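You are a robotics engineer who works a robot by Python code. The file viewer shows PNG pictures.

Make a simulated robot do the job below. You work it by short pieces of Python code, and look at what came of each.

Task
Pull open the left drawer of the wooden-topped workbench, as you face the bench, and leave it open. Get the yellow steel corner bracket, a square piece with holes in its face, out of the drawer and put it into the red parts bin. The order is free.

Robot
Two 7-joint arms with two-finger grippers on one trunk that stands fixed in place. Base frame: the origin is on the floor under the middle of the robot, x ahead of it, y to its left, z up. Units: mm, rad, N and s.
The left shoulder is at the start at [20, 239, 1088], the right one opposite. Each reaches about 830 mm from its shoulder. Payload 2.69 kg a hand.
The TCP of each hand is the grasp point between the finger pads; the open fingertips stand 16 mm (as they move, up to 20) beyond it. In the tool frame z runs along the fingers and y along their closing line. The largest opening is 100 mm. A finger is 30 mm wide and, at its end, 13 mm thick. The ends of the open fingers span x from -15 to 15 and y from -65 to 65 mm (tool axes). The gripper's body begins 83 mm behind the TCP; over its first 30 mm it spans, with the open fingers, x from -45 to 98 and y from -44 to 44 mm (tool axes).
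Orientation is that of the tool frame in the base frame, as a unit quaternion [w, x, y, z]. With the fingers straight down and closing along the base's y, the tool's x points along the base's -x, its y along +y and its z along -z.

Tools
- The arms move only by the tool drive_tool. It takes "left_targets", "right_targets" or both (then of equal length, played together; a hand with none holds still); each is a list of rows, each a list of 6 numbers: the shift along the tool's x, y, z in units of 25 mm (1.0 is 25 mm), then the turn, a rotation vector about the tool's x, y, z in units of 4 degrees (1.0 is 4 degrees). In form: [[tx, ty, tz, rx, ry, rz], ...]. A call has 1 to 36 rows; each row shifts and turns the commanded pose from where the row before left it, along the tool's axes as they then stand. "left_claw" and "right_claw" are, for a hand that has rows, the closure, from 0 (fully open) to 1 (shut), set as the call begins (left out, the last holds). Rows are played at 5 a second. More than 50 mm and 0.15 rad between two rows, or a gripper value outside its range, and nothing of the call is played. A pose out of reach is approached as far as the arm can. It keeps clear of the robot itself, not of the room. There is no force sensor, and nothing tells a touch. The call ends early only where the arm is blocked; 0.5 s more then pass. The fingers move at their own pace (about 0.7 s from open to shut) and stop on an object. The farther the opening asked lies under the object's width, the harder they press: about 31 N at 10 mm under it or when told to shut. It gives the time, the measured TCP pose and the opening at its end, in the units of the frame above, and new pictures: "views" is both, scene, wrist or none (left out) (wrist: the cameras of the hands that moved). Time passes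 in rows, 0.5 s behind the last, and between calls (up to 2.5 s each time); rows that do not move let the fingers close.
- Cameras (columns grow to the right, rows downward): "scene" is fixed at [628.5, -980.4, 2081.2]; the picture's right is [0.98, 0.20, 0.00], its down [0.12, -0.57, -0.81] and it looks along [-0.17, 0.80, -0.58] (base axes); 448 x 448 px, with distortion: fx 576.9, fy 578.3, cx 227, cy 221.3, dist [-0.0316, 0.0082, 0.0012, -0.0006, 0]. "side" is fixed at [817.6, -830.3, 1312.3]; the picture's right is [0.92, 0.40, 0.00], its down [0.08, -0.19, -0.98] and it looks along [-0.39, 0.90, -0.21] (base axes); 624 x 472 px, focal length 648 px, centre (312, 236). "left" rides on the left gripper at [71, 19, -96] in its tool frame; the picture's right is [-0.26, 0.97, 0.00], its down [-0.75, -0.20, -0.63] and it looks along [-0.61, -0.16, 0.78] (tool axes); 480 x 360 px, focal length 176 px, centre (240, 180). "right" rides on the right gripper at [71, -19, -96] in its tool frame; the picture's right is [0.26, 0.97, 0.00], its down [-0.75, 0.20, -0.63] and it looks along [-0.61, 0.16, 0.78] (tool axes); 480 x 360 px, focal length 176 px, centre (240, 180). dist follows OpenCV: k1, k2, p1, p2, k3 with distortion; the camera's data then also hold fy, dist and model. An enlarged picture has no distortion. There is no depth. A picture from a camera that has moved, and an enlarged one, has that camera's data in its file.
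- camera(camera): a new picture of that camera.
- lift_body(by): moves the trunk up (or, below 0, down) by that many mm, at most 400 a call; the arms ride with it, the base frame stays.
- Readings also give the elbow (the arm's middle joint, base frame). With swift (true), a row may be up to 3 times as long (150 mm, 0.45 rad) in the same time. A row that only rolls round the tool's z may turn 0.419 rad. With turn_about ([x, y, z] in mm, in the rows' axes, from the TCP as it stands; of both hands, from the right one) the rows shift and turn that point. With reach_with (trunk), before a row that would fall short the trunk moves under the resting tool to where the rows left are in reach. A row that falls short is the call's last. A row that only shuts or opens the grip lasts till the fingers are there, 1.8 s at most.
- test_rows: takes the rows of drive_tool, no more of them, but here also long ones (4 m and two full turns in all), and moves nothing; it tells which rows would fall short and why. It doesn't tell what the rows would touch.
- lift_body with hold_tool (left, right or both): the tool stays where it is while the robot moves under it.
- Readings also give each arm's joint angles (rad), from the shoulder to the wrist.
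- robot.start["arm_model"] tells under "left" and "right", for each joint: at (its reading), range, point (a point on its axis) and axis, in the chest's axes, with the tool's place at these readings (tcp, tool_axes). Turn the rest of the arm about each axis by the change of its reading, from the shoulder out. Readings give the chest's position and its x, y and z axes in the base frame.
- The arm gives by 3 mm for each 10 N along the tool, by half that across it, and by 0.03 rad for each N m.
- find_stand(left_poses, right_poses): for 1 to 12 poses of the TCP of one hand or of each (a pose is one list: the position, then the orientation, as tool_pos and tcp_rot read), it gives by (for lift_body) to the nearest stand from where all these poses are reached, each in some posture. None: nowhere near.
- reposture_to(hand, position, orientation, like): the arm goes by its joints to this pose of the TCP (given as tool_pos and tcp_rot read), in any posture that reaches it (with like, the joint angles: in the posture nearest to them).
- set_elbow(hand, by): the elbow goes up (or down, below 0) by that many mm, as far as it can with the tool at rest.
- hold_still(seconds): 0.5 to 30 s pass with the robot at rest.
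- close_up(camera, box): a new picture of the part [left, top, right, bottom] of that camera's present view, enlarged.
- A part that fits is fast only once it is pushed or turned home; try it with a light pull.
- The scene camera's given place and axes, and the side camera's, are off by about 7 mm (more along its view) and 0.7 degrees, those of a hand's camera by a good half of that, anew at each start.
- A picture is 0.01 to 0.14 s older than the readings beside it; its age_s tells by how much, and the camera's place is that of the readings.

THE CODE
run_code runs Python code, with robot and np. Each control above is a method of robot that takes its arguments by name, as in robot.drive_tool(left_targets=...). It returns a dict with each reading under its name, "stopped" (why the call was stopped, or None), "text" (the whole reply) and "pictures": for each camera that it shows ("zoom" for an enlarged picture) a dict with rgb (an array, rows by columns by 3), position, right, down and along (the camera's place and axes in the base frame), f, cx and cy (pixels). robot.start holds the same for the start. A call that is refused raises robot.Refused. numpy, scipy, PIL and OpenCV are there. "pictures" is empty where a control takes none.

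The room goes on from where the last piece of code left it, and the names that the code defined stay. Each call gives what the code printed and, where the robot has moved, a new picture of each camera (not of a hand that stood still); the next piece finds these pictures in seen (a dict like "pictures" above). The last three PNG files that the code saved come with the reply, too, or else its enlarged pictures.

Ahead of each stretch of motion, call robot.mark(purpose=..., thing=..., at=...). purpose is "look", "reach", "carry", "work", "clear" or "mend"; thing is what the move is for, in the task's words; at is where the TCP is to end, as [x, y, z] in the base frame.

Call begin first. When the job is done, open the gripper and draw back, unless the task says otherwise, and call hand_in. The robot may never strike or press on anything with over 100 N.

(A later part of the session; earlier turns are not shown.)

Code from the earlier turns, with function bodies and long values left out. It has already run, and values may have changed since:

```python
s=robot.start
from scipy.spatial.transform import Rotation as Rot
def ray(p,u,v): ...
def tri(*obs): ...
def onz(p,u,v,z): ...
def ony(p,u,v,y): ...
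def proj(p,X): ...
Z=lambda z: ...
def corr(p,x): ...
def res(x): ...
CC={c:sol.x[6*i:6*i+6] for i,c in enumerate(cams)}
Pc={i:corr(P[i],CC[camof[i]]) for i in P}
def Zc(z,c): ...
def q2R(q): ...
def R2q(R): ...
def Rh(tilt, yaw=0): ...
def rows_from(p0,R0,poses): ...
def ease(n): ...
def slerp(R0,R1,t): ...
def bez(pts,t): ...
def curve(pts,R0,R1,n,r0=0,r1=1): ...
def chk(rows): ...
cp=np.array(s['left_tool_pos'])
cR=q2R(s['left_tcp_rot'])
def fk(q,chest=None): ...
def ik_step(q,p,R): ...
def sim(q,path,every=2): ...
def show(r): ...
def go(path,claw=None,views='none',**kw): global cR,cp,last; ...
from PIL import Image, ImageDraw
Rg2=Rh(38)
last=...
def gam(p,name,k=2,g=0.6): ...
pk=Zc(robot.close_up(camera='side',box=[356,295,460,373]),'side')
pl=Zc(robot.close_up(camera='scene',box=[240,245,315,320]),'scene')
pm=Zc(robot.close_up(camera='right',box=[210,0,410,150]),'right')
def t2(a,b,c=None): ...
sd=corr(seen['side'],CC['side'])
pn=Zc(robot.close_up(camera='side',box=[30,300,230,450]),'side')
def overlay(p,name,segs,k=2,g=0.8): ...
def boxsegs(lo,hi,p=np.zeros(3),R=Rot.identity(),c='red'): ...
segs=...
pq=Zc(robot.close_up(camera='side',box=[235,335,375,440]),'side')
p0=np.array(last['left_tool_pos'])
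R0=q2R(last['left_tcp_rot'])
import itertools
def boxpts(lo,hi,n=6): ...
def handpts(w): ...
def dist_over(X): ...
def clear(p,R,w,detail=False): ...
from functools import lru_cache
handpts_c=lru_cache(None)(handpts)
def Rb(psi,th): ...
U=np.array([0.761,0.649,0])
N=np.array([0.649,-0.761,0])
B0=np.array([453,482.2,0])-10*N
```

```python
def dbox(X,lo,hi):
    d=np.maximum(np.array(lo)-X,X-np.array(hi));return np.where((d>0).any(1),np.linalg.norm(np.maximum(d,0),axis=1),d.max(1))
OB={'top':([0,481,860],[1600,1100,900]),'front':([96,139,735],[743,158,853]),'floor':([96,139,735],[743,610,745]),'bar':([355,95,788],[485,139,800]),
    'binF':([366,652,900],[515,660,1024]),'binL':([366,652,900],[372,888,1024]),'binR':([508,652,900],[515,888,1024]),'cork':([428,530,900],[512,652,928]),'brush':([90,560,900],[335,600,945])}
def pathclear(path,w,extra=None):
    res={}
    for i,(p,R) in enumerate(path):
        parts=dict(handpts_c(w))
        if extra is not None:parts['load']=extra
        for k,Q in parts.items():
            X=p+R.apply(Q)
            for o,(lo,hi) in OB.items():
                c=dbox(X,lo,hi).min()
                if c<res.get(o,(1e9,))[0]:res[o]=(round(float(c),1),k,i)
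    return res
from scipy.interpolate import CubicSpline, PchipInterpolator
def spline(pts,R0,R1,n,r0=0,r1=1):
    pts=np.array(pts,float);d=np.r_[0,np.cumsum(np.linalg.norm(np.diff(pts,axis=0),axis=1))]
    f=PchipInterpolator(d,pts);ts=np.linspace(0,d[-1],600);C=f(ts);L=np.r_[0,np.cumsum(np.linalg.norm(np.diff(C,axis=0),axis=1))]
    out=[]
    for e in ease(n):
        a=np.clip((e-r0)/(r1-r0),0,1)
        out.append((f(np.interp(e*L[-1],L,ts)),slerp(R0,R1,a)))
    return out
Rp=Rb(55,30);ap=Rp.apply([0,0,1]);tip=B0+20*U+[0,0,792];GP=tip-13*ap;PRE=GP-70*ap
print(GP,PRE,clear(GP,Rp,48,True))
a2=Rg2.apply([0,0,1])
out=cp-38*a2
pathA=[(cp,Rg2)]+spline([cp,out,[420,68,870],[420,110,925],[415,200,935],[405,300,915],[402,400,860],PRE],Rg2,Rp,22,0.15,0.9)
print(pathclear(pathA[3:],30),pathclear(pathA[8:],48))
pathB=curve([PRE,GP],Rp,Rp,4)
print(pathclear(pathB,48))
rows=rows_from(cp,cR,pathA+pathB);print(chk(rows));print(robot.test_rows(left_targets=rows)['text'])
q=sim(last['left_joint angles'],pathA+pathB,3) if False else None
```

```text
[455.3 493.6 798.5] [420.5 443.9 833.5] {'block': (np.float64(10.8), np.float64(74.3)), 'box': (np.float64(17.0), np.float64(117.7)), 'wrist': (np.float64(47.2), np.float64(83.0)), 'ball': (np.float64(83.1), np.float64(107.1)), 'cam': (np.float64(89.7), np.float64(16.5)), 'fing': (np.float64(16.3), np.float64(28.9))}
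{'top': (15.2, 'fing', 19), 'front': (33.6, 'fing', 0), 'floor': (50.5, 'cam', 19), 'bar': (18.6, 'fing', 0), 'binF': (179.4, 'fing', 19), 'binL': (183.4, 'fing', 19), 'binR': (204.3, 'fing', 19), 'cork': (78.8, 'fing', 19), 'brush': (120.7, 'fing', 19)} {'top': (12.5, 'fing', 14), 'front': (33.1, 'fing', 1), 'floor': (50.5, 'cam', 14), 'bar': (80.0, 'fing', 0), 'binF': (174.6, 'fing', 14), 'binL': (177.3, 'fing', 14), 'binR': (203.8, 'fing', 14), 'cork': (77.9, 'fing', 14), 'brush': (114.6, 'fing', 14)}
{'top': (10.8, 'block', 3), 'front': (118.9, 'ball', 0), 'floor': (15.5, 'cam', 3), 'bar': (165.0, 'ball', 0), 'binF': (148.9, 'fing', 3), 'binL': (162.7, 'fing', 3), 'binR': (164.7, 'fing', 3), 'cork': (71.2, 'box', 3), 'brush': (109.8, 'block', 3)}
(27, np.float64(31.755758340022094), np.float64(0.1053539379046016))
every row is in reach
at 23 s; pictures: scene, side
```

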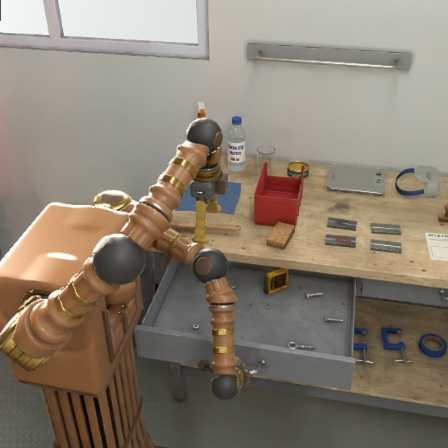

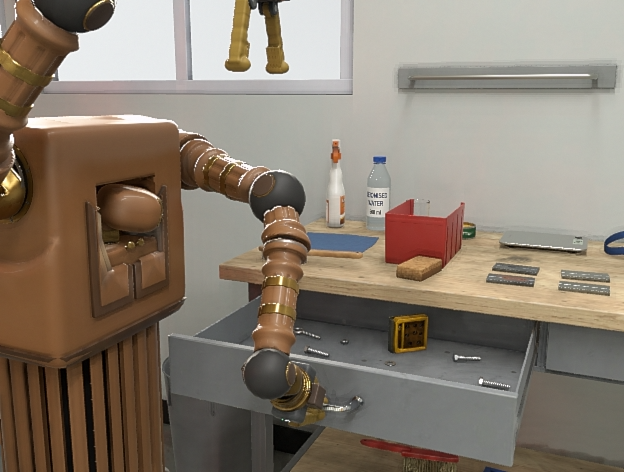

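```python
print('bolt head',onz(pq,640/2,133/2,752),'tip',onz(pq,830/2,187/2,749),'nut',onz(pq,977/2,65/2,748))
hz=np.array([np.cos(np.radians(50)),np.sin(np.radians(50)),0])
PRE=GP-70*hz+[0,0,14]
pathA=spline([cp,out,[420,68,870],[419,110,925],[410,200,932],[395,300,900],[392,385,838],PRE],Rg2,Rp,21,0.15,0.85)
print(pathclear(pathA[2:],30),pathclear(pathA[7:],48))
pathB=curve([PRE,GP],Rp,Rp,4);print(pathclear(pathB,48))
for p,R in pathA+pathB:print(p,'cam',p+R.apply([78,21,-105]))
rows=rows_from(cp,cR,pathA+pathB);print(chk(rows));print(robot.test_rows(left_targets=rows)['text'])
```

```text
bolt head [269.7 404.4 752. ] tip [323.2 398.2 749. ] nut [327.3 489.2 748. ]
{'top': (34.8, 'fing', 18), 'front': (34.0, 'fing', 0), 'floor': (29.5, 'cam', 18), 'bar': (18.9, 'fing', 0), 'binF': (191.2, 'fing', 18), 'binL': (193.2, 'fing', 18), 'binR': (219.6, 'fing', 18), 'cork': (100.3, 'fing', 18), 'brush': (129.2, 'fing', 18)} {'top': (33.3, 'fing', 13), 'front': (31.9, 'fing', 1), 'floor': (29.5, 'cam', 13), 'bar': (81.4, 'fing', 0), 'binF': (186.5, 'fing', 13), 'binL': (187.6, 'fing', 13), 'binR': (219.3, 'fing', 13), 'cork': (100.2, 'fing', 13), 'brush': (123.9, 'fing', 13)}
{'top': (10.8, 'block', 3), 'front': (109.7, 'ball', 0), 'floor': (15.5, 'cam', 3), 'bar': (153.9, 'ball', 0), 'binF': (148.9, 'fing', 3), 'binL': (162.7, 'fing', 3), 'binR': (164.7, 'fing', 3), 'cork': (71.2, 'box', 3), 'brush': (109.8, 'block', 3)}
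[420.   90.7 798. ] cam [342.   20.9 879.2]
[420.   77.8 806.3] cam [342.    8.  887.5]
[420.   70.2 823.1] cam [342.    0.3 904.3]
[420.   68.6 845.7] cam [342.   -1.2 926.9]
[420.   68.  871.2] cam [339.2  -2.  949.4]
[419.8  77.7 897.1] cam [334.    7.  969.1]
[419.4  97.9 919.1] cam [328.7  26.2 983.9]
[417.9 127.7 927.7] cam [323.1  54.7 984.5]
[414.7 160.1 930.7] cam [316.5  85.4 978.8]
[410.8 193.2 932. ] cam [310.2 116.4 971. ]
[406.1 226.2 928.9] cam [304.1 147.  958.6]
[400.5 257.5 918.9] cam [298.3 175.7 939.3]
[396.1 287.2 905.9] cam [294.8 202.6 917.4]
[394.2 315.2 891.5] cam [294.7 227.7 894.4]
[393.  339.  873.3] cam [296.2 248.7 868.5]
[392.3 360.4 855.3] cam [298.7 267.3 843.5]
[392.  381.  840.3] cam [300.3 286.6 825.3]
[394.2 400.7 829.6] cam [302.5 306.3 814.6]
[400.  417.3 821.8] cam [308.3 322.9 806.7]
[405.9 430.4 816.2] cam [314.1 336.  801.2]
[410.3 439.9 812.5] cam [318.5 345.6 797.5]
[418.8 450.1 809.9] cam [327.1 355.7 794.8]
[432.8 466.8 805.5] cam [341.  372.4 790.5]
[446.8 483.4 801.1] cam [355.  389.  786.1]
[455.3 493.6 798.5] cam [363.5 399.2 783.5]
(25, np.float64(33.48630027147657), np.float64(0.11842871799510404))
every row is in reach
at 23 s; pictures: scene, side
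```

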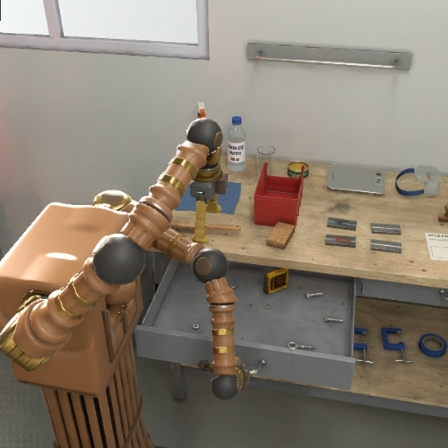

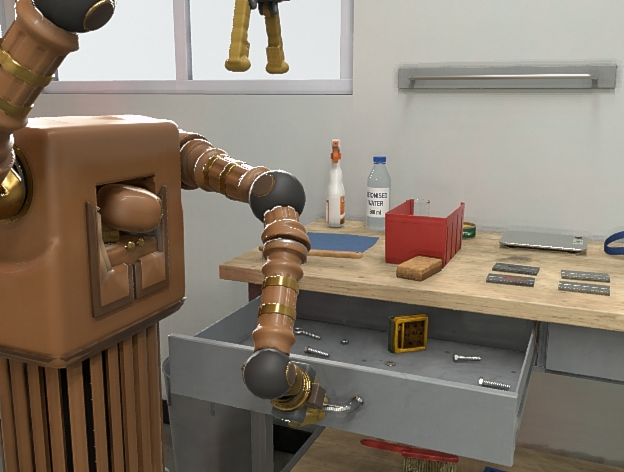

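```python
robot.mark(purpose='clear',thing='left drawer handle',at=[float(x) for x in cp])
r=go([(cp,Rg2)],claw=0.67)
robot.mark(purpose='reach',thing='yellow steel corner bracket',at=[float(x) for x in PRE])
r=go(pathA)
```

```text
(1, np.float64(0.0), np.float64(0.0))
stopped None
time_s 23.6
left_tool_pos [419.4, 100.5, 793.2]
left_tcp_rot [0.0, 0.0, 0.899, 0.439]
left_width 32.9
left_joint angles [1.504, -0.298, 0.627, 1.152, -1.386, -1.606, 1.401]
left_elbow [323.0, 127.1, 1141.7]
chest position [20.6, 0.8, 1186.1]
err [-0.6 -0.4 -0.1] [0.1 0.  0. ]
(21, np.float64(33.48630027147657), np.float64(0.11842871799510404))
stopped None
time_s 28.4
left_tool_pos [410.0, 440.1, 813.2]
left_tcp_rot [0.445, -0.4, 0.767, 0.233]
left_width 32.9
left_joint angles [1.712, 0.557, 0.241, 1.998, -2.616, -1.471, 3.011]
left_elbow [299.7, 403.4, 1199.9]
chest position [19.8, -0.2, 1186.9]
err [-0.3  0.2  0.7] [ 0.3 -0.1  0.1]
at 28 s; pictures: scene, left, side
```

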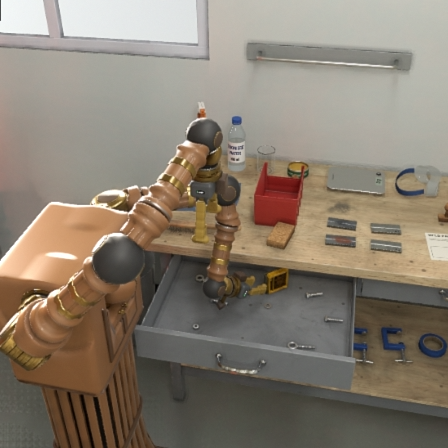

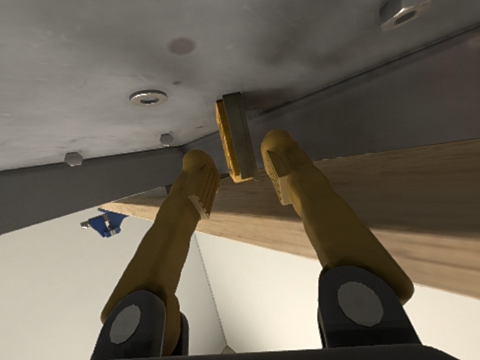

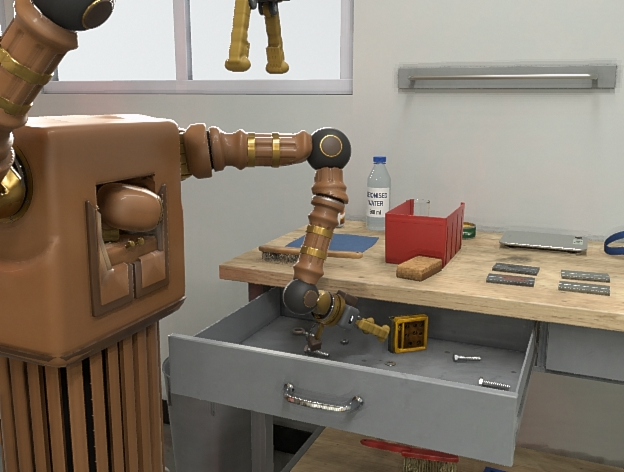

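```python
pz=Z(robot.close_up(camera='left',box=[130,60,350,225]))
RB=Rot.from_matrix(np.c_[U,-N,[0,0,1]])
def brk(p0=np.array([453,482.2,743.5]),R=RB):return boxsegs([-11,0,0],[74,20,79],p0,R,'lime')
segs=brk()+[(np.array([500,481,860.]),np.array([700,481,860.]),'red'),(np.array([380,481,860.]),np.array([500,481,860.]),'red'),(np.array([450,420.7,746]),np.array([462,420.7,746]),'red')]
overlay(pz,'a.png',segs,g=0.6)
ps=Zc(robot.close_up(camera='side',box=[280,270,450,398]),'side');overlay(ps,'b.png',segs)
print(robot.test_rows(left_targets=rows_from(cp,cR,pathB))['text'])
```

```text
every row is in reach
at 28 s; pictures: scene, side, a.png, b.png
```

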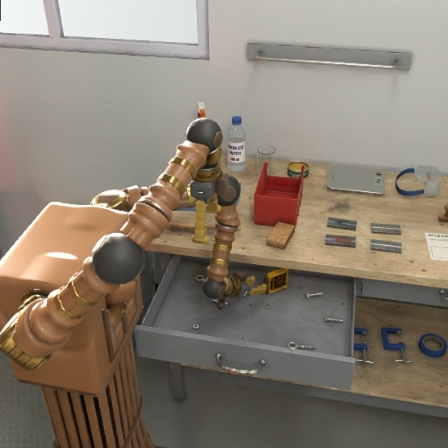

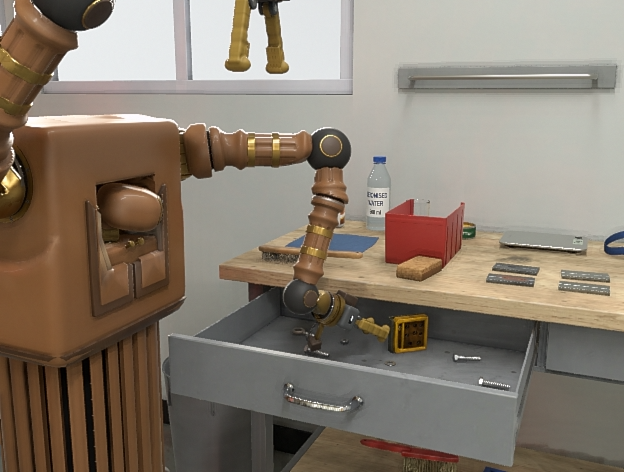

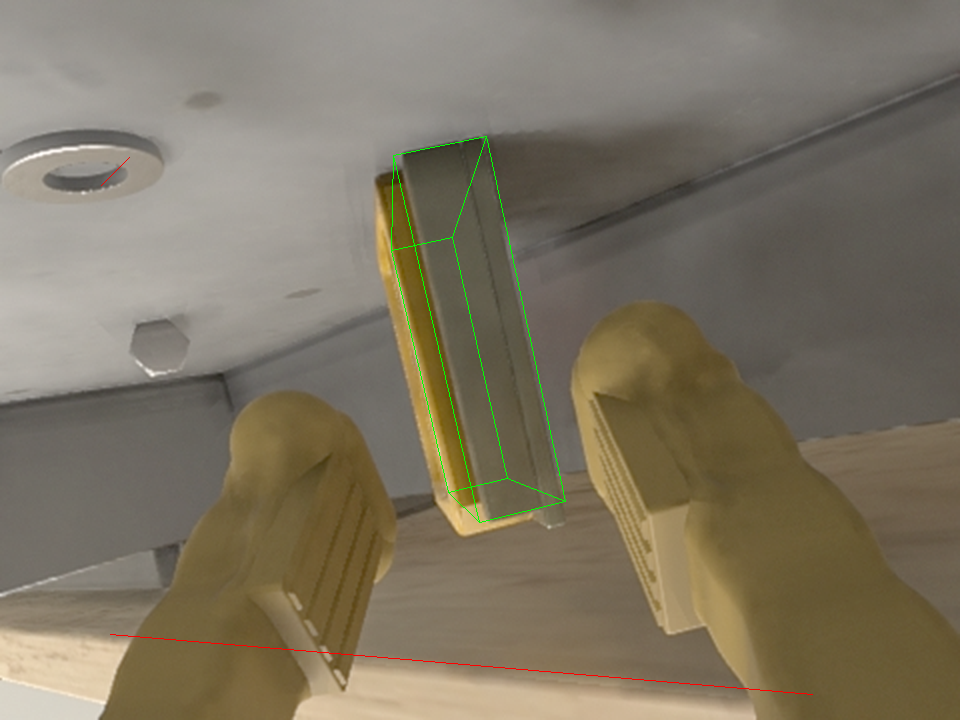

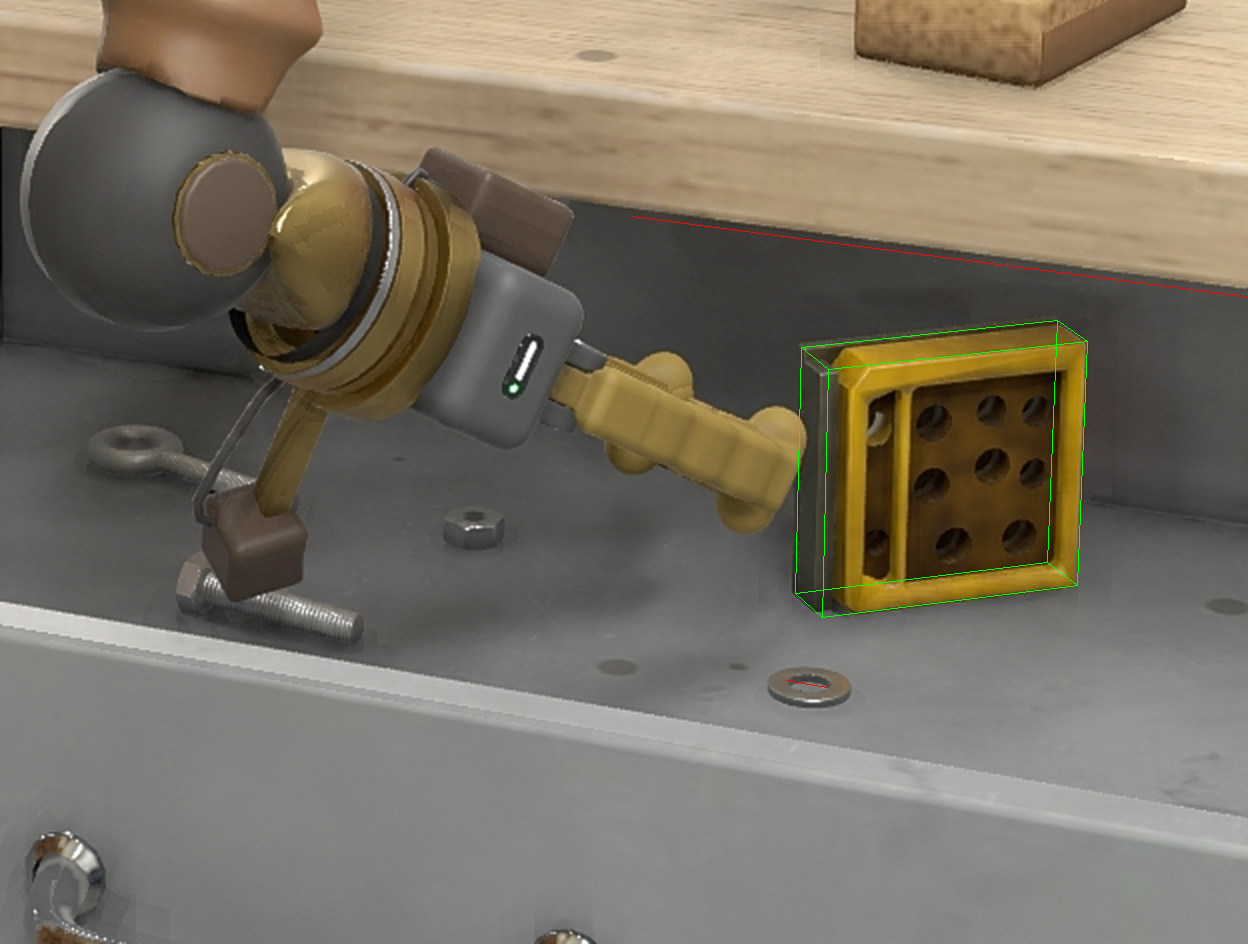

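```python
GP2=GP+1.5*N
robot.mark(purpose='reach',thing='yellow steel corner bracket',at=[float(x) for x in GP2])
r=go(curve([cp,GP2],Rp,Rp,6),claw=0.5)
if not r['stopped'] and np.linalg.norm(np.array(r['left_tool_pos'])-cp)<4:
    r=go([(cp,Rp)],claw=1.0)
pz=Z(robot.close_up(camera='left',box=[110,40,370,235]));gam(pz,'a.png')
ps=Zc(robot.close_up(camera='side',box=[310,270,460,383]),'side');gam(ps,'b.png',g=0.8)
pl=Zc(robot.close_up(camera='scene',box=[225,240,315,330]),'scene');gam(pl,'c.png',g=0.8)
```

```text
(6, np.float64(15.285752927013906), np.float64(6.206335383118182e-17))
stopped None
time_s 30.1
left_tool_pos [457.0, 490.3, 798.2]
left_tcp_rot [0.444, -0.4, 0.767, 0.233]
left_width 50.1
left_joint angles [1.702, 0.593, 0.213, 1.772, -2.644, -1.262, 2.916]
left_elbow [292.1, 414.2, 1192.2]
chest position [19.8, -0.2, 1186.9]
err [ 0.8 -2.1 -0.3] [ 0.2 -0.   0.2]
(1, np.float64(0.0), np.float64(0.0))
stopped None
time_s 30.9
left_tool_pos [457.0, 490.7, 798.2]
left_tcp_rot [0.445, -0.4, 0.766, 0.234]
left_width 22.7
left_joint angles [1.7, 0.593, 0.213, 1.77, -2.646, -1.264, 2.916]
left_elbow [292.1, 414.2, 1192.2]
chest position [19.7, -0.2, 1186.9]
err [ 0.8 -1.7 -0.3] [ 0.4 -0.1  0.2]
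at 31 s; pictures: scene, left, side, a.png, b.png, c.png
```

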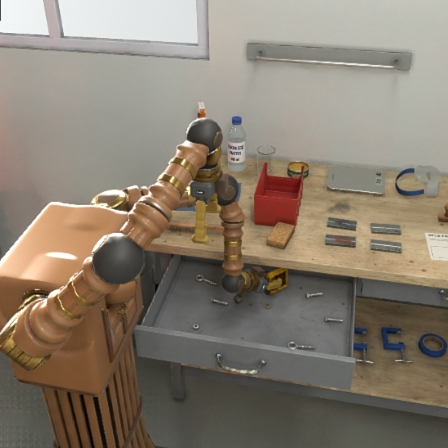

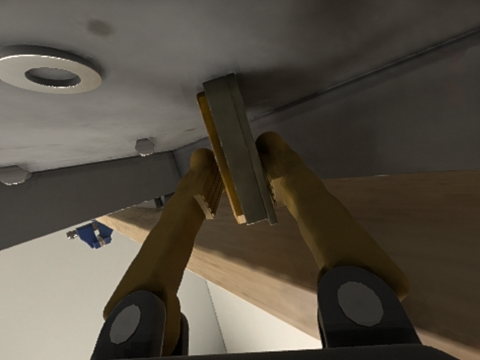

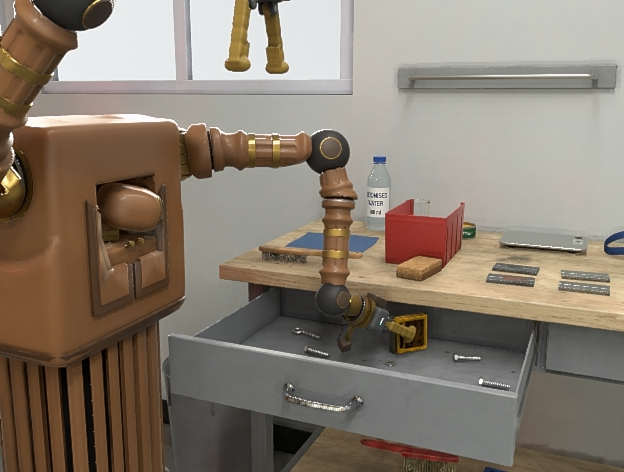

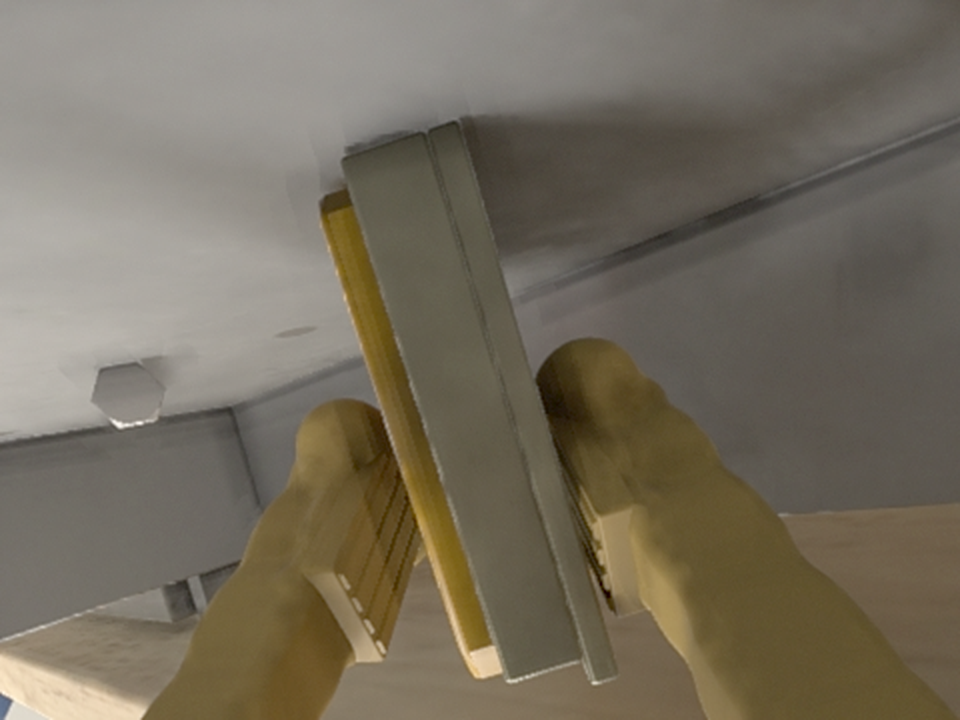

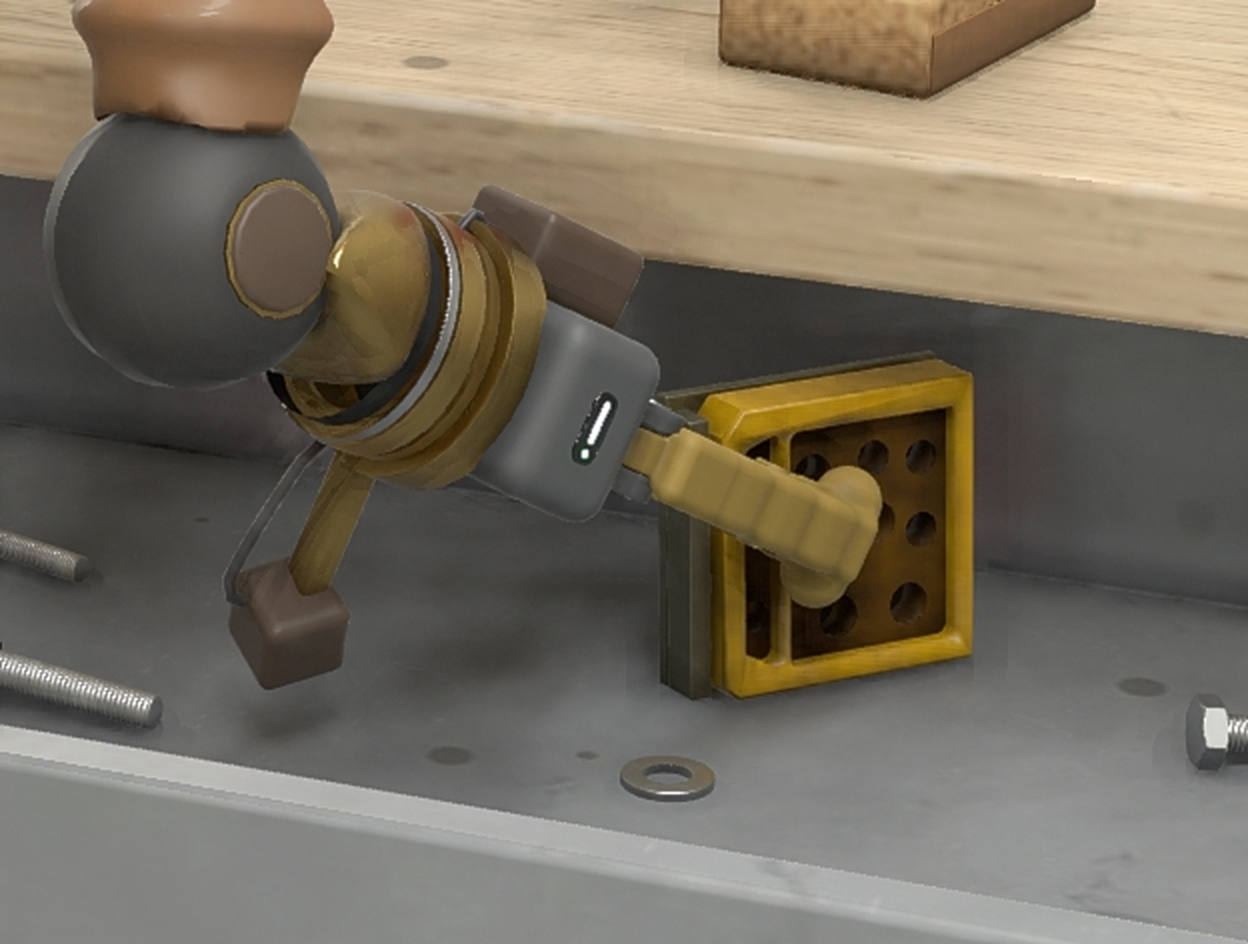

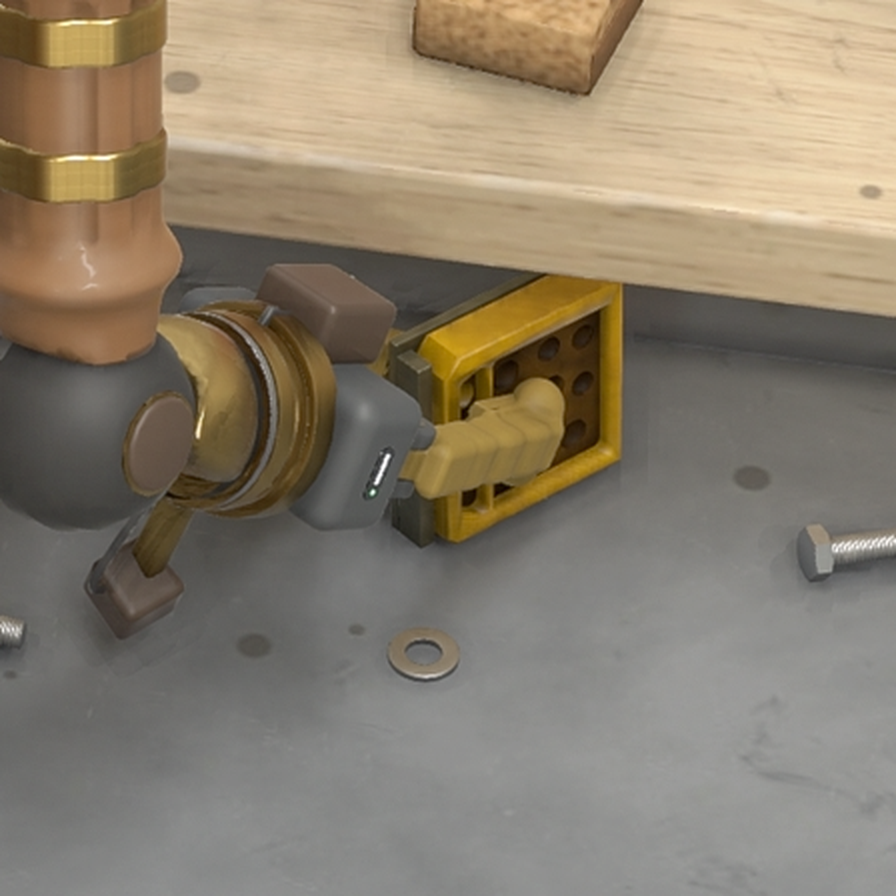

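```python
def t3(a,b):return tri((ps,a[0]/2,a[1]/2),(pl,b[0]/2,b[1]/2))
A=t3((738,698),(457,543));Bf=t3((972,654),(621,458));Ct=t3((972,374),(622,283));print(A,Bf,Ct)
u=Bf[0]-A[0];u/=np.linalg.norm(u);w=Ct[0]-Bf[0];w-=u*(w@u);w/=np.linalg.norm(w);RB2=Rot.from_matrix(np.c_[u,np.cross(w,u),w])
print(np.degrees(np.arctan2(u[1],u[0])),np.array2string(RB2.as_matrix(),precision=3))
pT=np.array(last['left_tool_pos']);RT=q2R(last['left_tcp_rot'])
LB=boxpts([-11,0,0],[74,23,80],8)
load=RT.inv().apply(A[0]+RB2.apply(LB)-pT);RBt=RT.inv()*RB2;cBt=RT.inv().apply(A[0]+RB2.apply([31.5,11,40])-pT);print('centre in tool',cBt)
# bin floor
print('bin floor back-left',tri((Pc[5],158,182),(Pc[6],390,128)) , onz(Pc[6],390,128,903),onz(Pc[5],158,182,903),onz(Pc[5],300,192,903))
def place_pose(az,cxy,gap=1.5):
    # bracket's far end (u+) down; its top edge (w+) points along azimuth az-180
    a=np.radians(az);wv=-np.array([np.cos(a),np.sin(a),0]);uv=np.array([0,0,-1.]);wv=-wv*-1
    Rb_=Rot.from_matrix(np.c_[uv,np.cross(wv,uv),wv]);R=Rb_*RBt.inv()
    p=np.array([cxy[0],cxy[1],0])-R.apply(cBt);p[2]=903+gap-R.apply(load)[:,2].min()
    return p,R
for az in(50,70,90):
    p,R=place_pose(az,(440,775));print(az,p,np.array2string(R.as_matrix(),precision=2),pathclear([(p,R)],45,load), np.degrees((Rp.inv()*R).magnitude()))
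```

```text
(array([459.6, 477.8, 745.5]), array([0.4, 0.4])) (array([509.2, 532.5, 745.4]), array([0.3, 0.3])) (array([505.9, 531.5, 824.9]), array([0.1, 0.1]))
47.78838397985446 [[ 0.672 -0.741 -0.015]
 [ 0.741  0.672  0.016]
 [-0.002 -0.023  1.   ]]
centre in tool [-0.4 -1.8 27. ]
bin floor back-left (array([ 425.5,  709.5, 1050.8]), array([42.2, 42.2])) [507.7 881.7 903. ] [372.8 881.6 903. ] [493.7 889.3 903. ]
50 [430.5 766.1 970.7] [[ 0.53  0.74  0.41]
 [ 0.69 -0.66  0.3 ]
 [ 0.49  0.13 -0.86]] {'top': (4.5, 'load', 0), 'front': (565.8, 'box', 0), 'floor': (203.7, 'load', 0), 'bar': (601.7, 'box', 0), 'binF': (35.5, 'box', 0), 'binL': (-2.8, 'box', 0), 'binR': (31.2, 'fing', 0), 'cork': (84.6, 'fing', 0), 'brush': (135.4, 'box', 0)} 179.3193815100526
70 [434.1 763.4 970.7] [[ 0.26  0.92  0.28]
 [ 0.83 -0.36  0.42]
 [ 0.49  0.13 -0.86]] {'top': (4.5, 'load', 0), 'front': (547.9, 'ball', 0), 'floor': (201.6, 'load', 0), 'bar': (587.9, 'box', 0), 'binF': (21.5, 'box', 0), 'binL': (-1.2, 'fing', 0), 'binR': (28.0, 'fing', 0), 'cork': (81.3, 'load', 0), 'brush': (130.7, 'box', 0)} 165.16143134374605
90 [438.4 762.1 970.7] [[-0.04  0.99  0.12]
 [ 0.87 -0.02  0.49]
 [ 0.49  0.13 -0.86]] {'top': (4.5, 'load', 0), 'front': (533.7, 'ball', 0), 'floor': (202.6, 'load', 0), 'bar': (577.8, 'ball', 0), 'binF': (16.7, 'box', 0), 'binL': (13.5, 'block', 0), 'binR': (28.2, 'fing', 0), 'cork': (83.0, 'load', 0), 'brush': (133.9, 'box', 0)} 151.23480229989104
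at 31 s; pictures: none, as the robot has not moved
```

```python
PP,RP=place_pose(95,(444,785));print(PP,np.array2string(RP.as_matrix(),precision=2),pathclear([(PP,RP)],42,load))
aP=RP.apply([0,0,1])
OUT=np.array([438,388,872.]);ABOVE=np.array([PP[0]-2,PP[1]-30,1095.])
R1=Rp
pathC=spline([cp,cp+[-4,-18,7],[445,425,814],[440,396,832],OUT],Rp,R1,9)
pathD=spline([OUT,[436,392,950],[436,450,1050],[438,560,1115],[440,680,1125],ABOVE],R1,RP,24,0.0,0.97)
pathE=spline([ABOVE,[PP[0],PP[1]-8,1030],PP],RP,RP,8)
for nm,pa_ in(('C',pathC),('D',pathD),('E',pathE)):print(nm,pathclear(pa_,23,load))
rows=rows_from(cp,cR,pathC+pathD+[pathE[3],pathE[-1]]);print(chk(rows_from(cp,cR,pathC+pathD)));print(robot.test_rows(left_targets=rows)['text'])
```

```text
[443.5 772.  970.7] [[-0.12  0.99  0.08]
 [ 0.86  0.06  0.5 ]
 [ 0.49  0.13 -0.86]] {'top': (4.5, 'load', 0), 'front': (540.4, 'ball', 0), 'floor': (208.4, 'load', 0), 'bar': (584.4, 'ball', 0), 'binF': (23.3, 'box', 0), 'binL': (22.5, 'fing', 0), 'binR': (24.1, 'fing', 0), 'cork': (92.2, 'load', 0), 'brush': (145.9, 'box', 0)}
C {'top': (17.9, 'load', 4), 'front': (73.4, 'ball', 5), 'floor': (3.3, 'load', 0), 'bar': (125.5, 'ball', 5), 'binF': (130.4, 'load', 0), 'binL': (175.0, 'load', 0), 'binR': (131.9, 'load', 0), 'cork': (67.2, 'load', 2), 'brush': (115.9, 'block', 0)}
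D {'top': (34.6, 'load', 5), 'front': (108.4, 'ball', 0), 'floor': (81.8, 'load', 0), 'bar': (151.6, 'cam', 0), 'binF': (23.1, 'load', 15), 'binL': (55.8, 'load', 23), 'binR': (50.8, 'load', 23), 'cork': (62.5, 'load', 8), 'brush': (127.7, 'load', 9)}
E {'top': (4.5, 'load', 7), 'front': (540.4, 'ball', 7), 'floor': (208.4, 'load', 7), 'bar': (584.4, 'ball', 7), 'binF': (23.3, 'box', 7), 'binL': (23.3, 'fing', 7), 'binR': (27.2, 'fing', 7), 'cork': (89.3, 'load', 4), 'brush': (145.9, 'box', 7)}
(33, np.float64(28.42698890877886), np.float64(0.14658680559587578))
every row is in reach
at 31 s; pictures: scene, side
```

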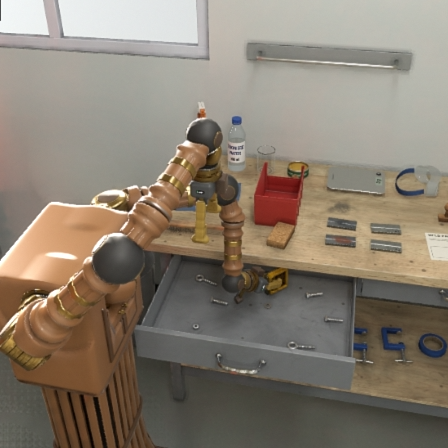

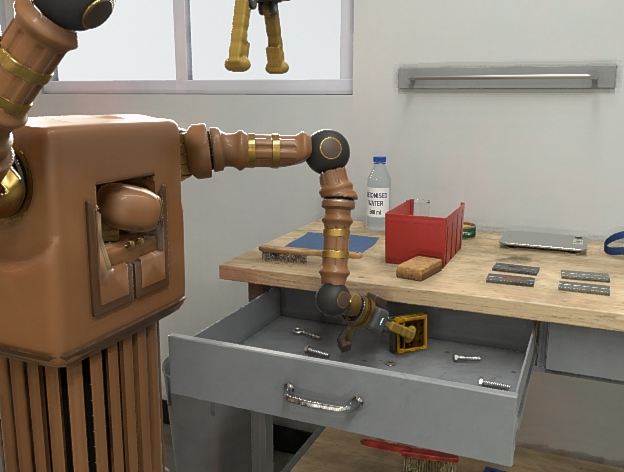

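```python
robot.mark(purpose='carry',thing='yellow steel corner bracket',at=[float(x) for x in OUT])
r=go(pathC)
def loadsegs(r):
    p=np.array(r['left_tool_pos']);R=q2R(r['left_tcp_rot'])
    return boxsegs([-42.5,-11,-40],[42.5,12,40],p+R.apply(cBt),R*RBt,'lime')
ps=Zc(robot.close_up(camera='side',box=[290,230,460,358]),'side');overlay(ps,'b.png',loadsegs(r))
```

```text
(9, np.float64(21.49437371760685), np.float64(0.0))
stopped None
time_s 33.2
left_tool_pos [439.4, 386.9, 871.2]
left_tcp_rot [0.442, -0.4, 0.769, 0.231]
left_width 22.7
left_joint angles [1.871, 0.469, 0.335, 2.086, -2.421, -1.503, 2.92]
left_elbow [305.7, 375.5, 1247.2]
chest position [20.3, 0.2, 1186.9]
err [ 1.4 -1.1 -0.8] [-0.1  0.2  0. ]
at 33 s; pictures: scene, left, side, b.png
```

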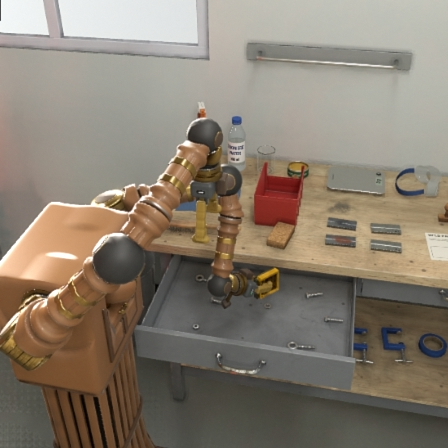

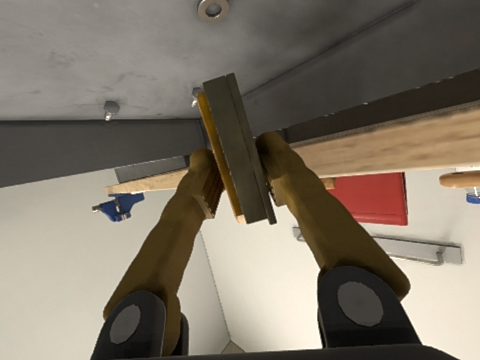

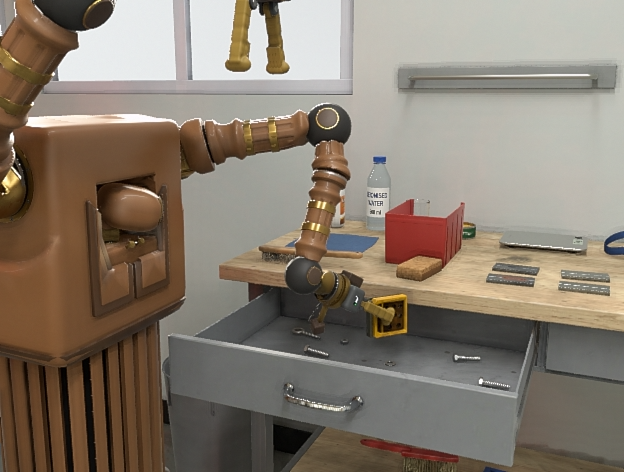

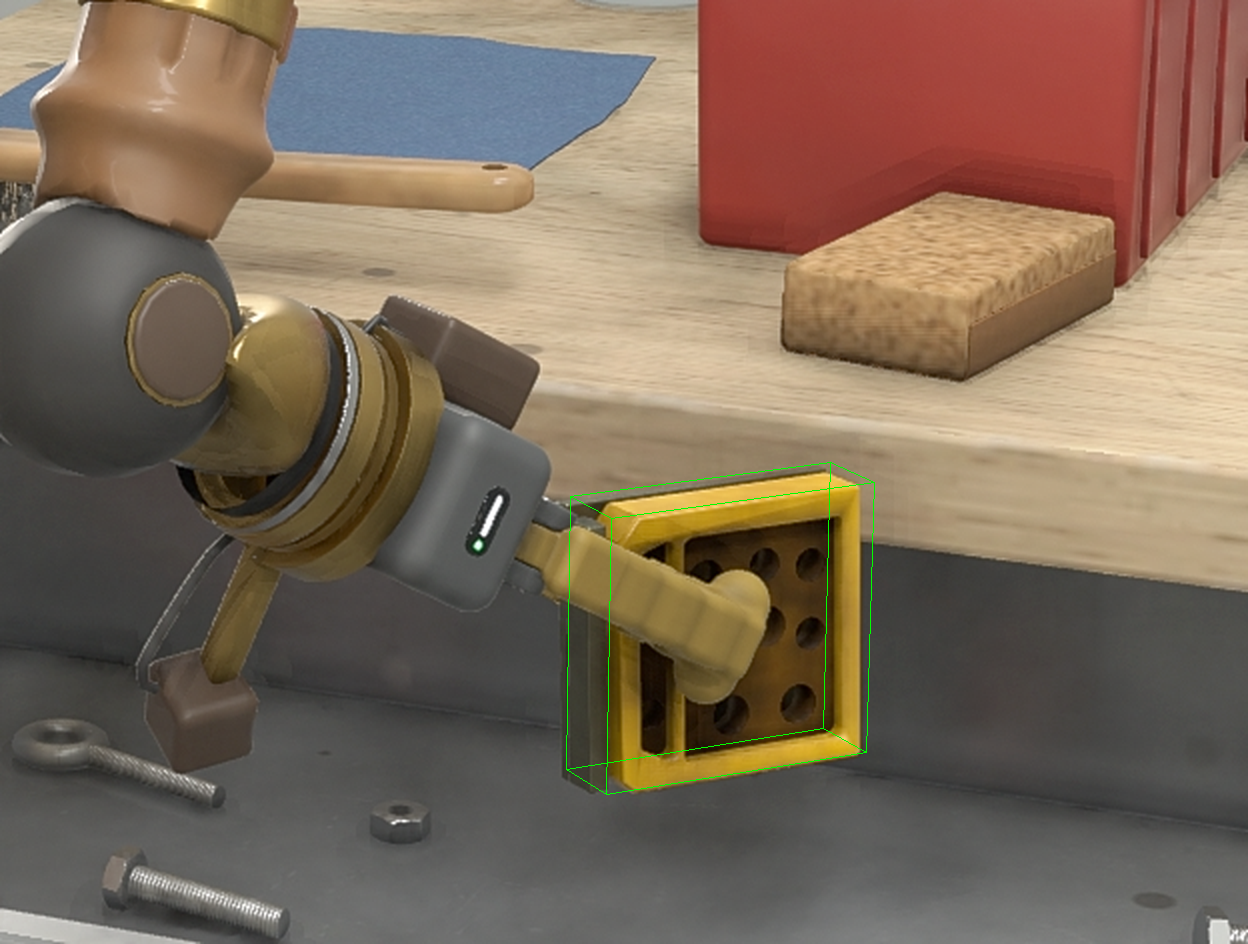

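```python
pathD=spline([OUT,[436,392,950],[436,450,1055],[438,560,1122],[440,680,1132],ABOVE+[0,0,10]],R1,RP,25,0.0,0.98)
print(pathclear(pathD,23,load));t=robot.test_rows(left_targets=rows_from(cp,cR,pathD+pathE));print(t['text'])
if 'every row' in t['text']:
    robot.mark(purpose='carry',thing='yellow steel corner bracket',at=[float(x) for x in pathD[-1][0]])
    r=go(pathD)
    binsegs=boxsegs([369,655,903],[512,884,1023],c='cyan')
    ps=Zc(robot.close_up(camera='side',box=[330,110,530,280]),'side');overlay(ps,'b.png',loadsegs(r)+binsegs)
    pz=Z(robot.close_up(camera='left',box=[60,0,420,270]));overlay(pz,'a.png',loadsegs(r)+binsegs)
```

```text
{'top': (34.8, 'load', 5), 'front': (108.0, 'ball', 0), 'floor': (81.5, 'load', 0), 'bar': (151.2, 'cam', 0), 'binF': (27.9, 'load', 16), 'binL': (57.5, 'load', 24), 'binR': (52.7, 'load', 24), 'cork': (65.0, 'load', 8), 'brush': (130.6, 'load', 9)}
every row is in reach
(25, np.float64(27.537500627597478), np.float64(0.13947028457244073))
stopped None
time_s 39.5
left_tool_pos [439.9, 739.9, 1105.9]
left_tcp_rot [-0.142, 0.648, 0.715, 0.22]
left_width 22.7
left_joint angles [2.627, 0.876, -0.152, 1.107, -1.154, -1.005, -1.724]
left_elbow [144.7, 493.1, 1349.9]
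chest position [21.5, 1.9, 1187.0]
err [-1.6 -2.1  0.9] [-0.  -0.1  0.1]
at 39 s; pictures: scene, left, side, b.png, a.png
```

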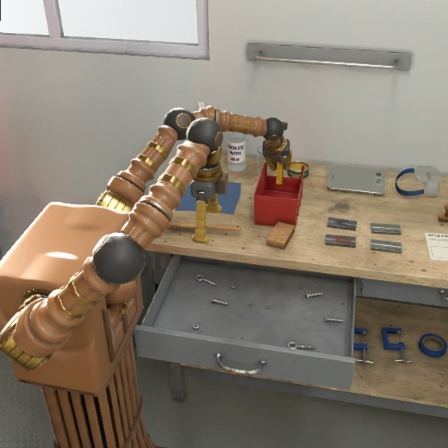

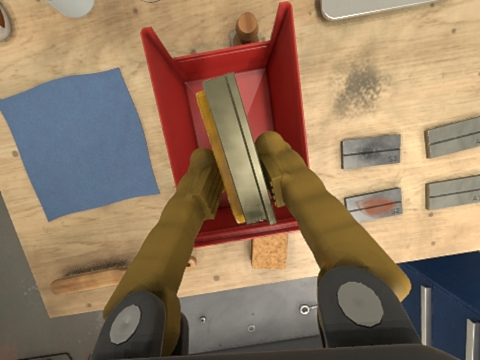

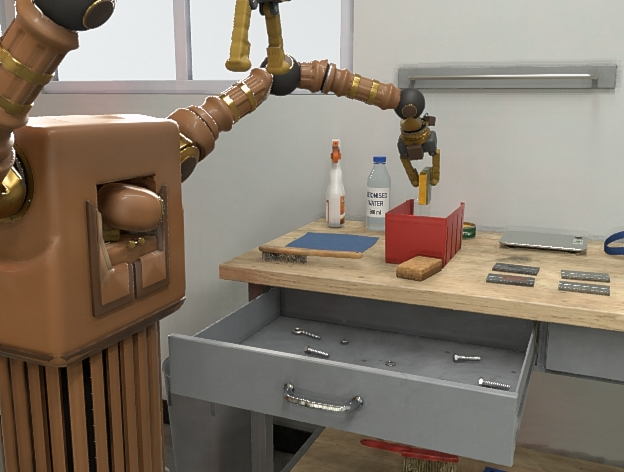

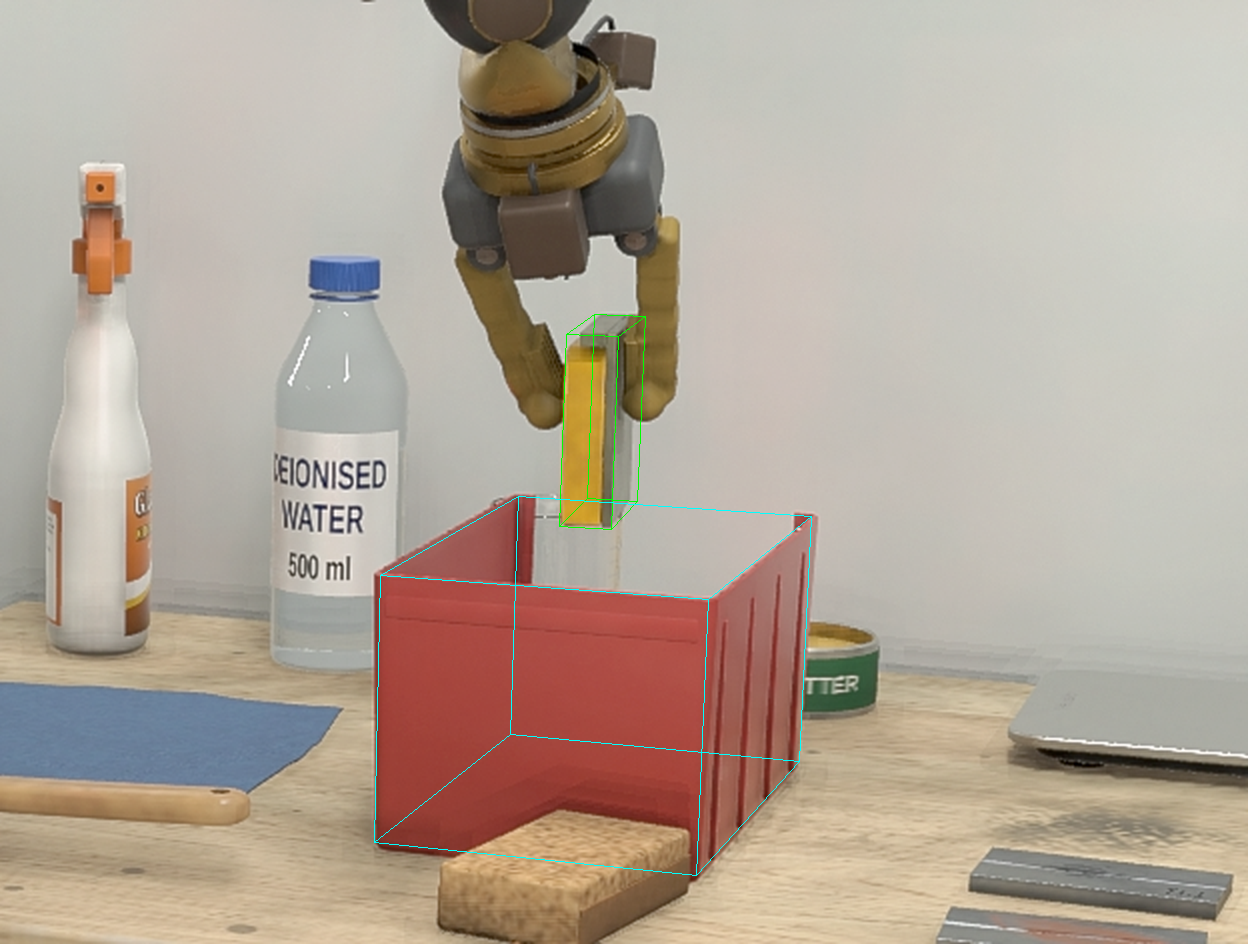

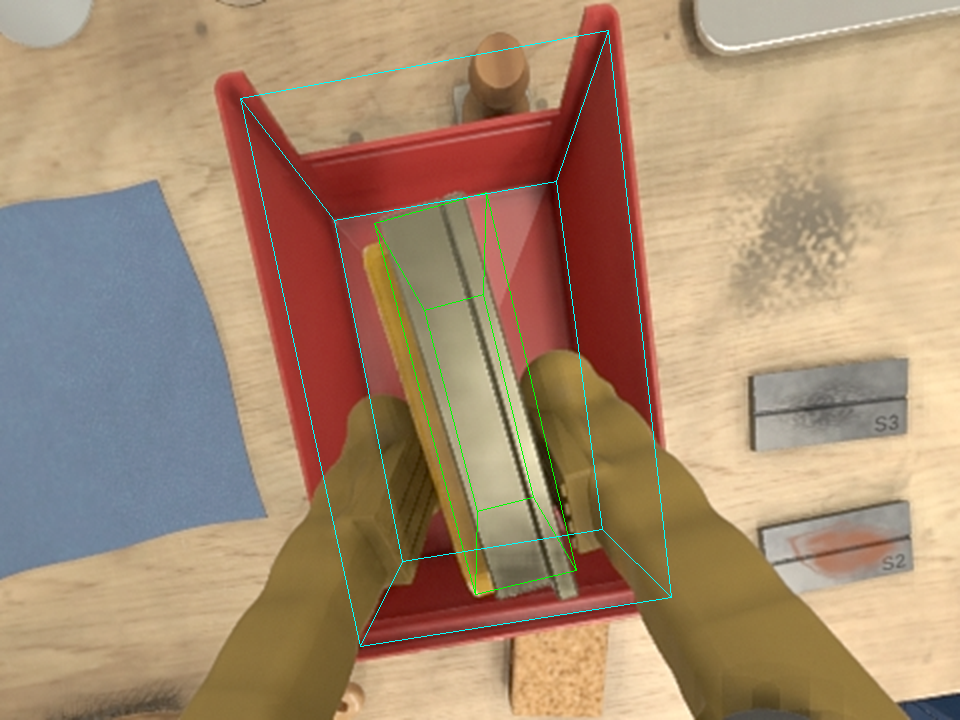

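```python
PP2=PP+[0,0,-1.5]
pathE=spline([cp,[PP[0],PP[1]-9,1030],PP2],RP,RP,10)
print(pathclear(pathE,23,load))
robot.mark(purpose='carry',thing='yellow steel corner bracket',at=[float(x) for x in PP2])
r=go(pathE)
pl=Zc(robot.close_up(camera='scene',box=[230,140,330,240]),'scene');overlay(pl,'b.png',loadsegs(r))
pz=Z(robot.close_up(camera='left',box=[60,0,420,270]));overlay(pz,'a.png',loadsegs(r)+binsegs)
```

```text
{'top': (3.0, 'load', 9), 'front': (539.7, 'ball', 9), 'floor': (207.3, 'load', 9), 'bar': (583.6, 'ball', 9), 'binF': (22.6, 'box', 9), 'binL': (23.1, 'fing', 9), 'binR': (26.8, 'block', 9), 'cork': (88.4, 'load', 6), 'brush': (145.2, 'box', 9)}
(10, np.float64(18.294147959279105), np.float64(5.231392215246589e-16))
stopped None
time_s 42.0
left_tool_pos [441.4, 775.4, 970.0]
left_tcp_rot [-0.141, 0.648, 0.715, 0.219]
left_width 22.7
left_joint angles [2.211, 0.97, -0.016, 0.942, -1.108, -0.78, -1.73]
left_elbow [183.1, 505.5, 1266.6]
chest position [20.2, 0.8, 1184.4]
err [-2.1  3.4  0.8] [-0.2 -0.1  0.1]
at 42 s; pictures: scene, left, side, b.png, a.png
```

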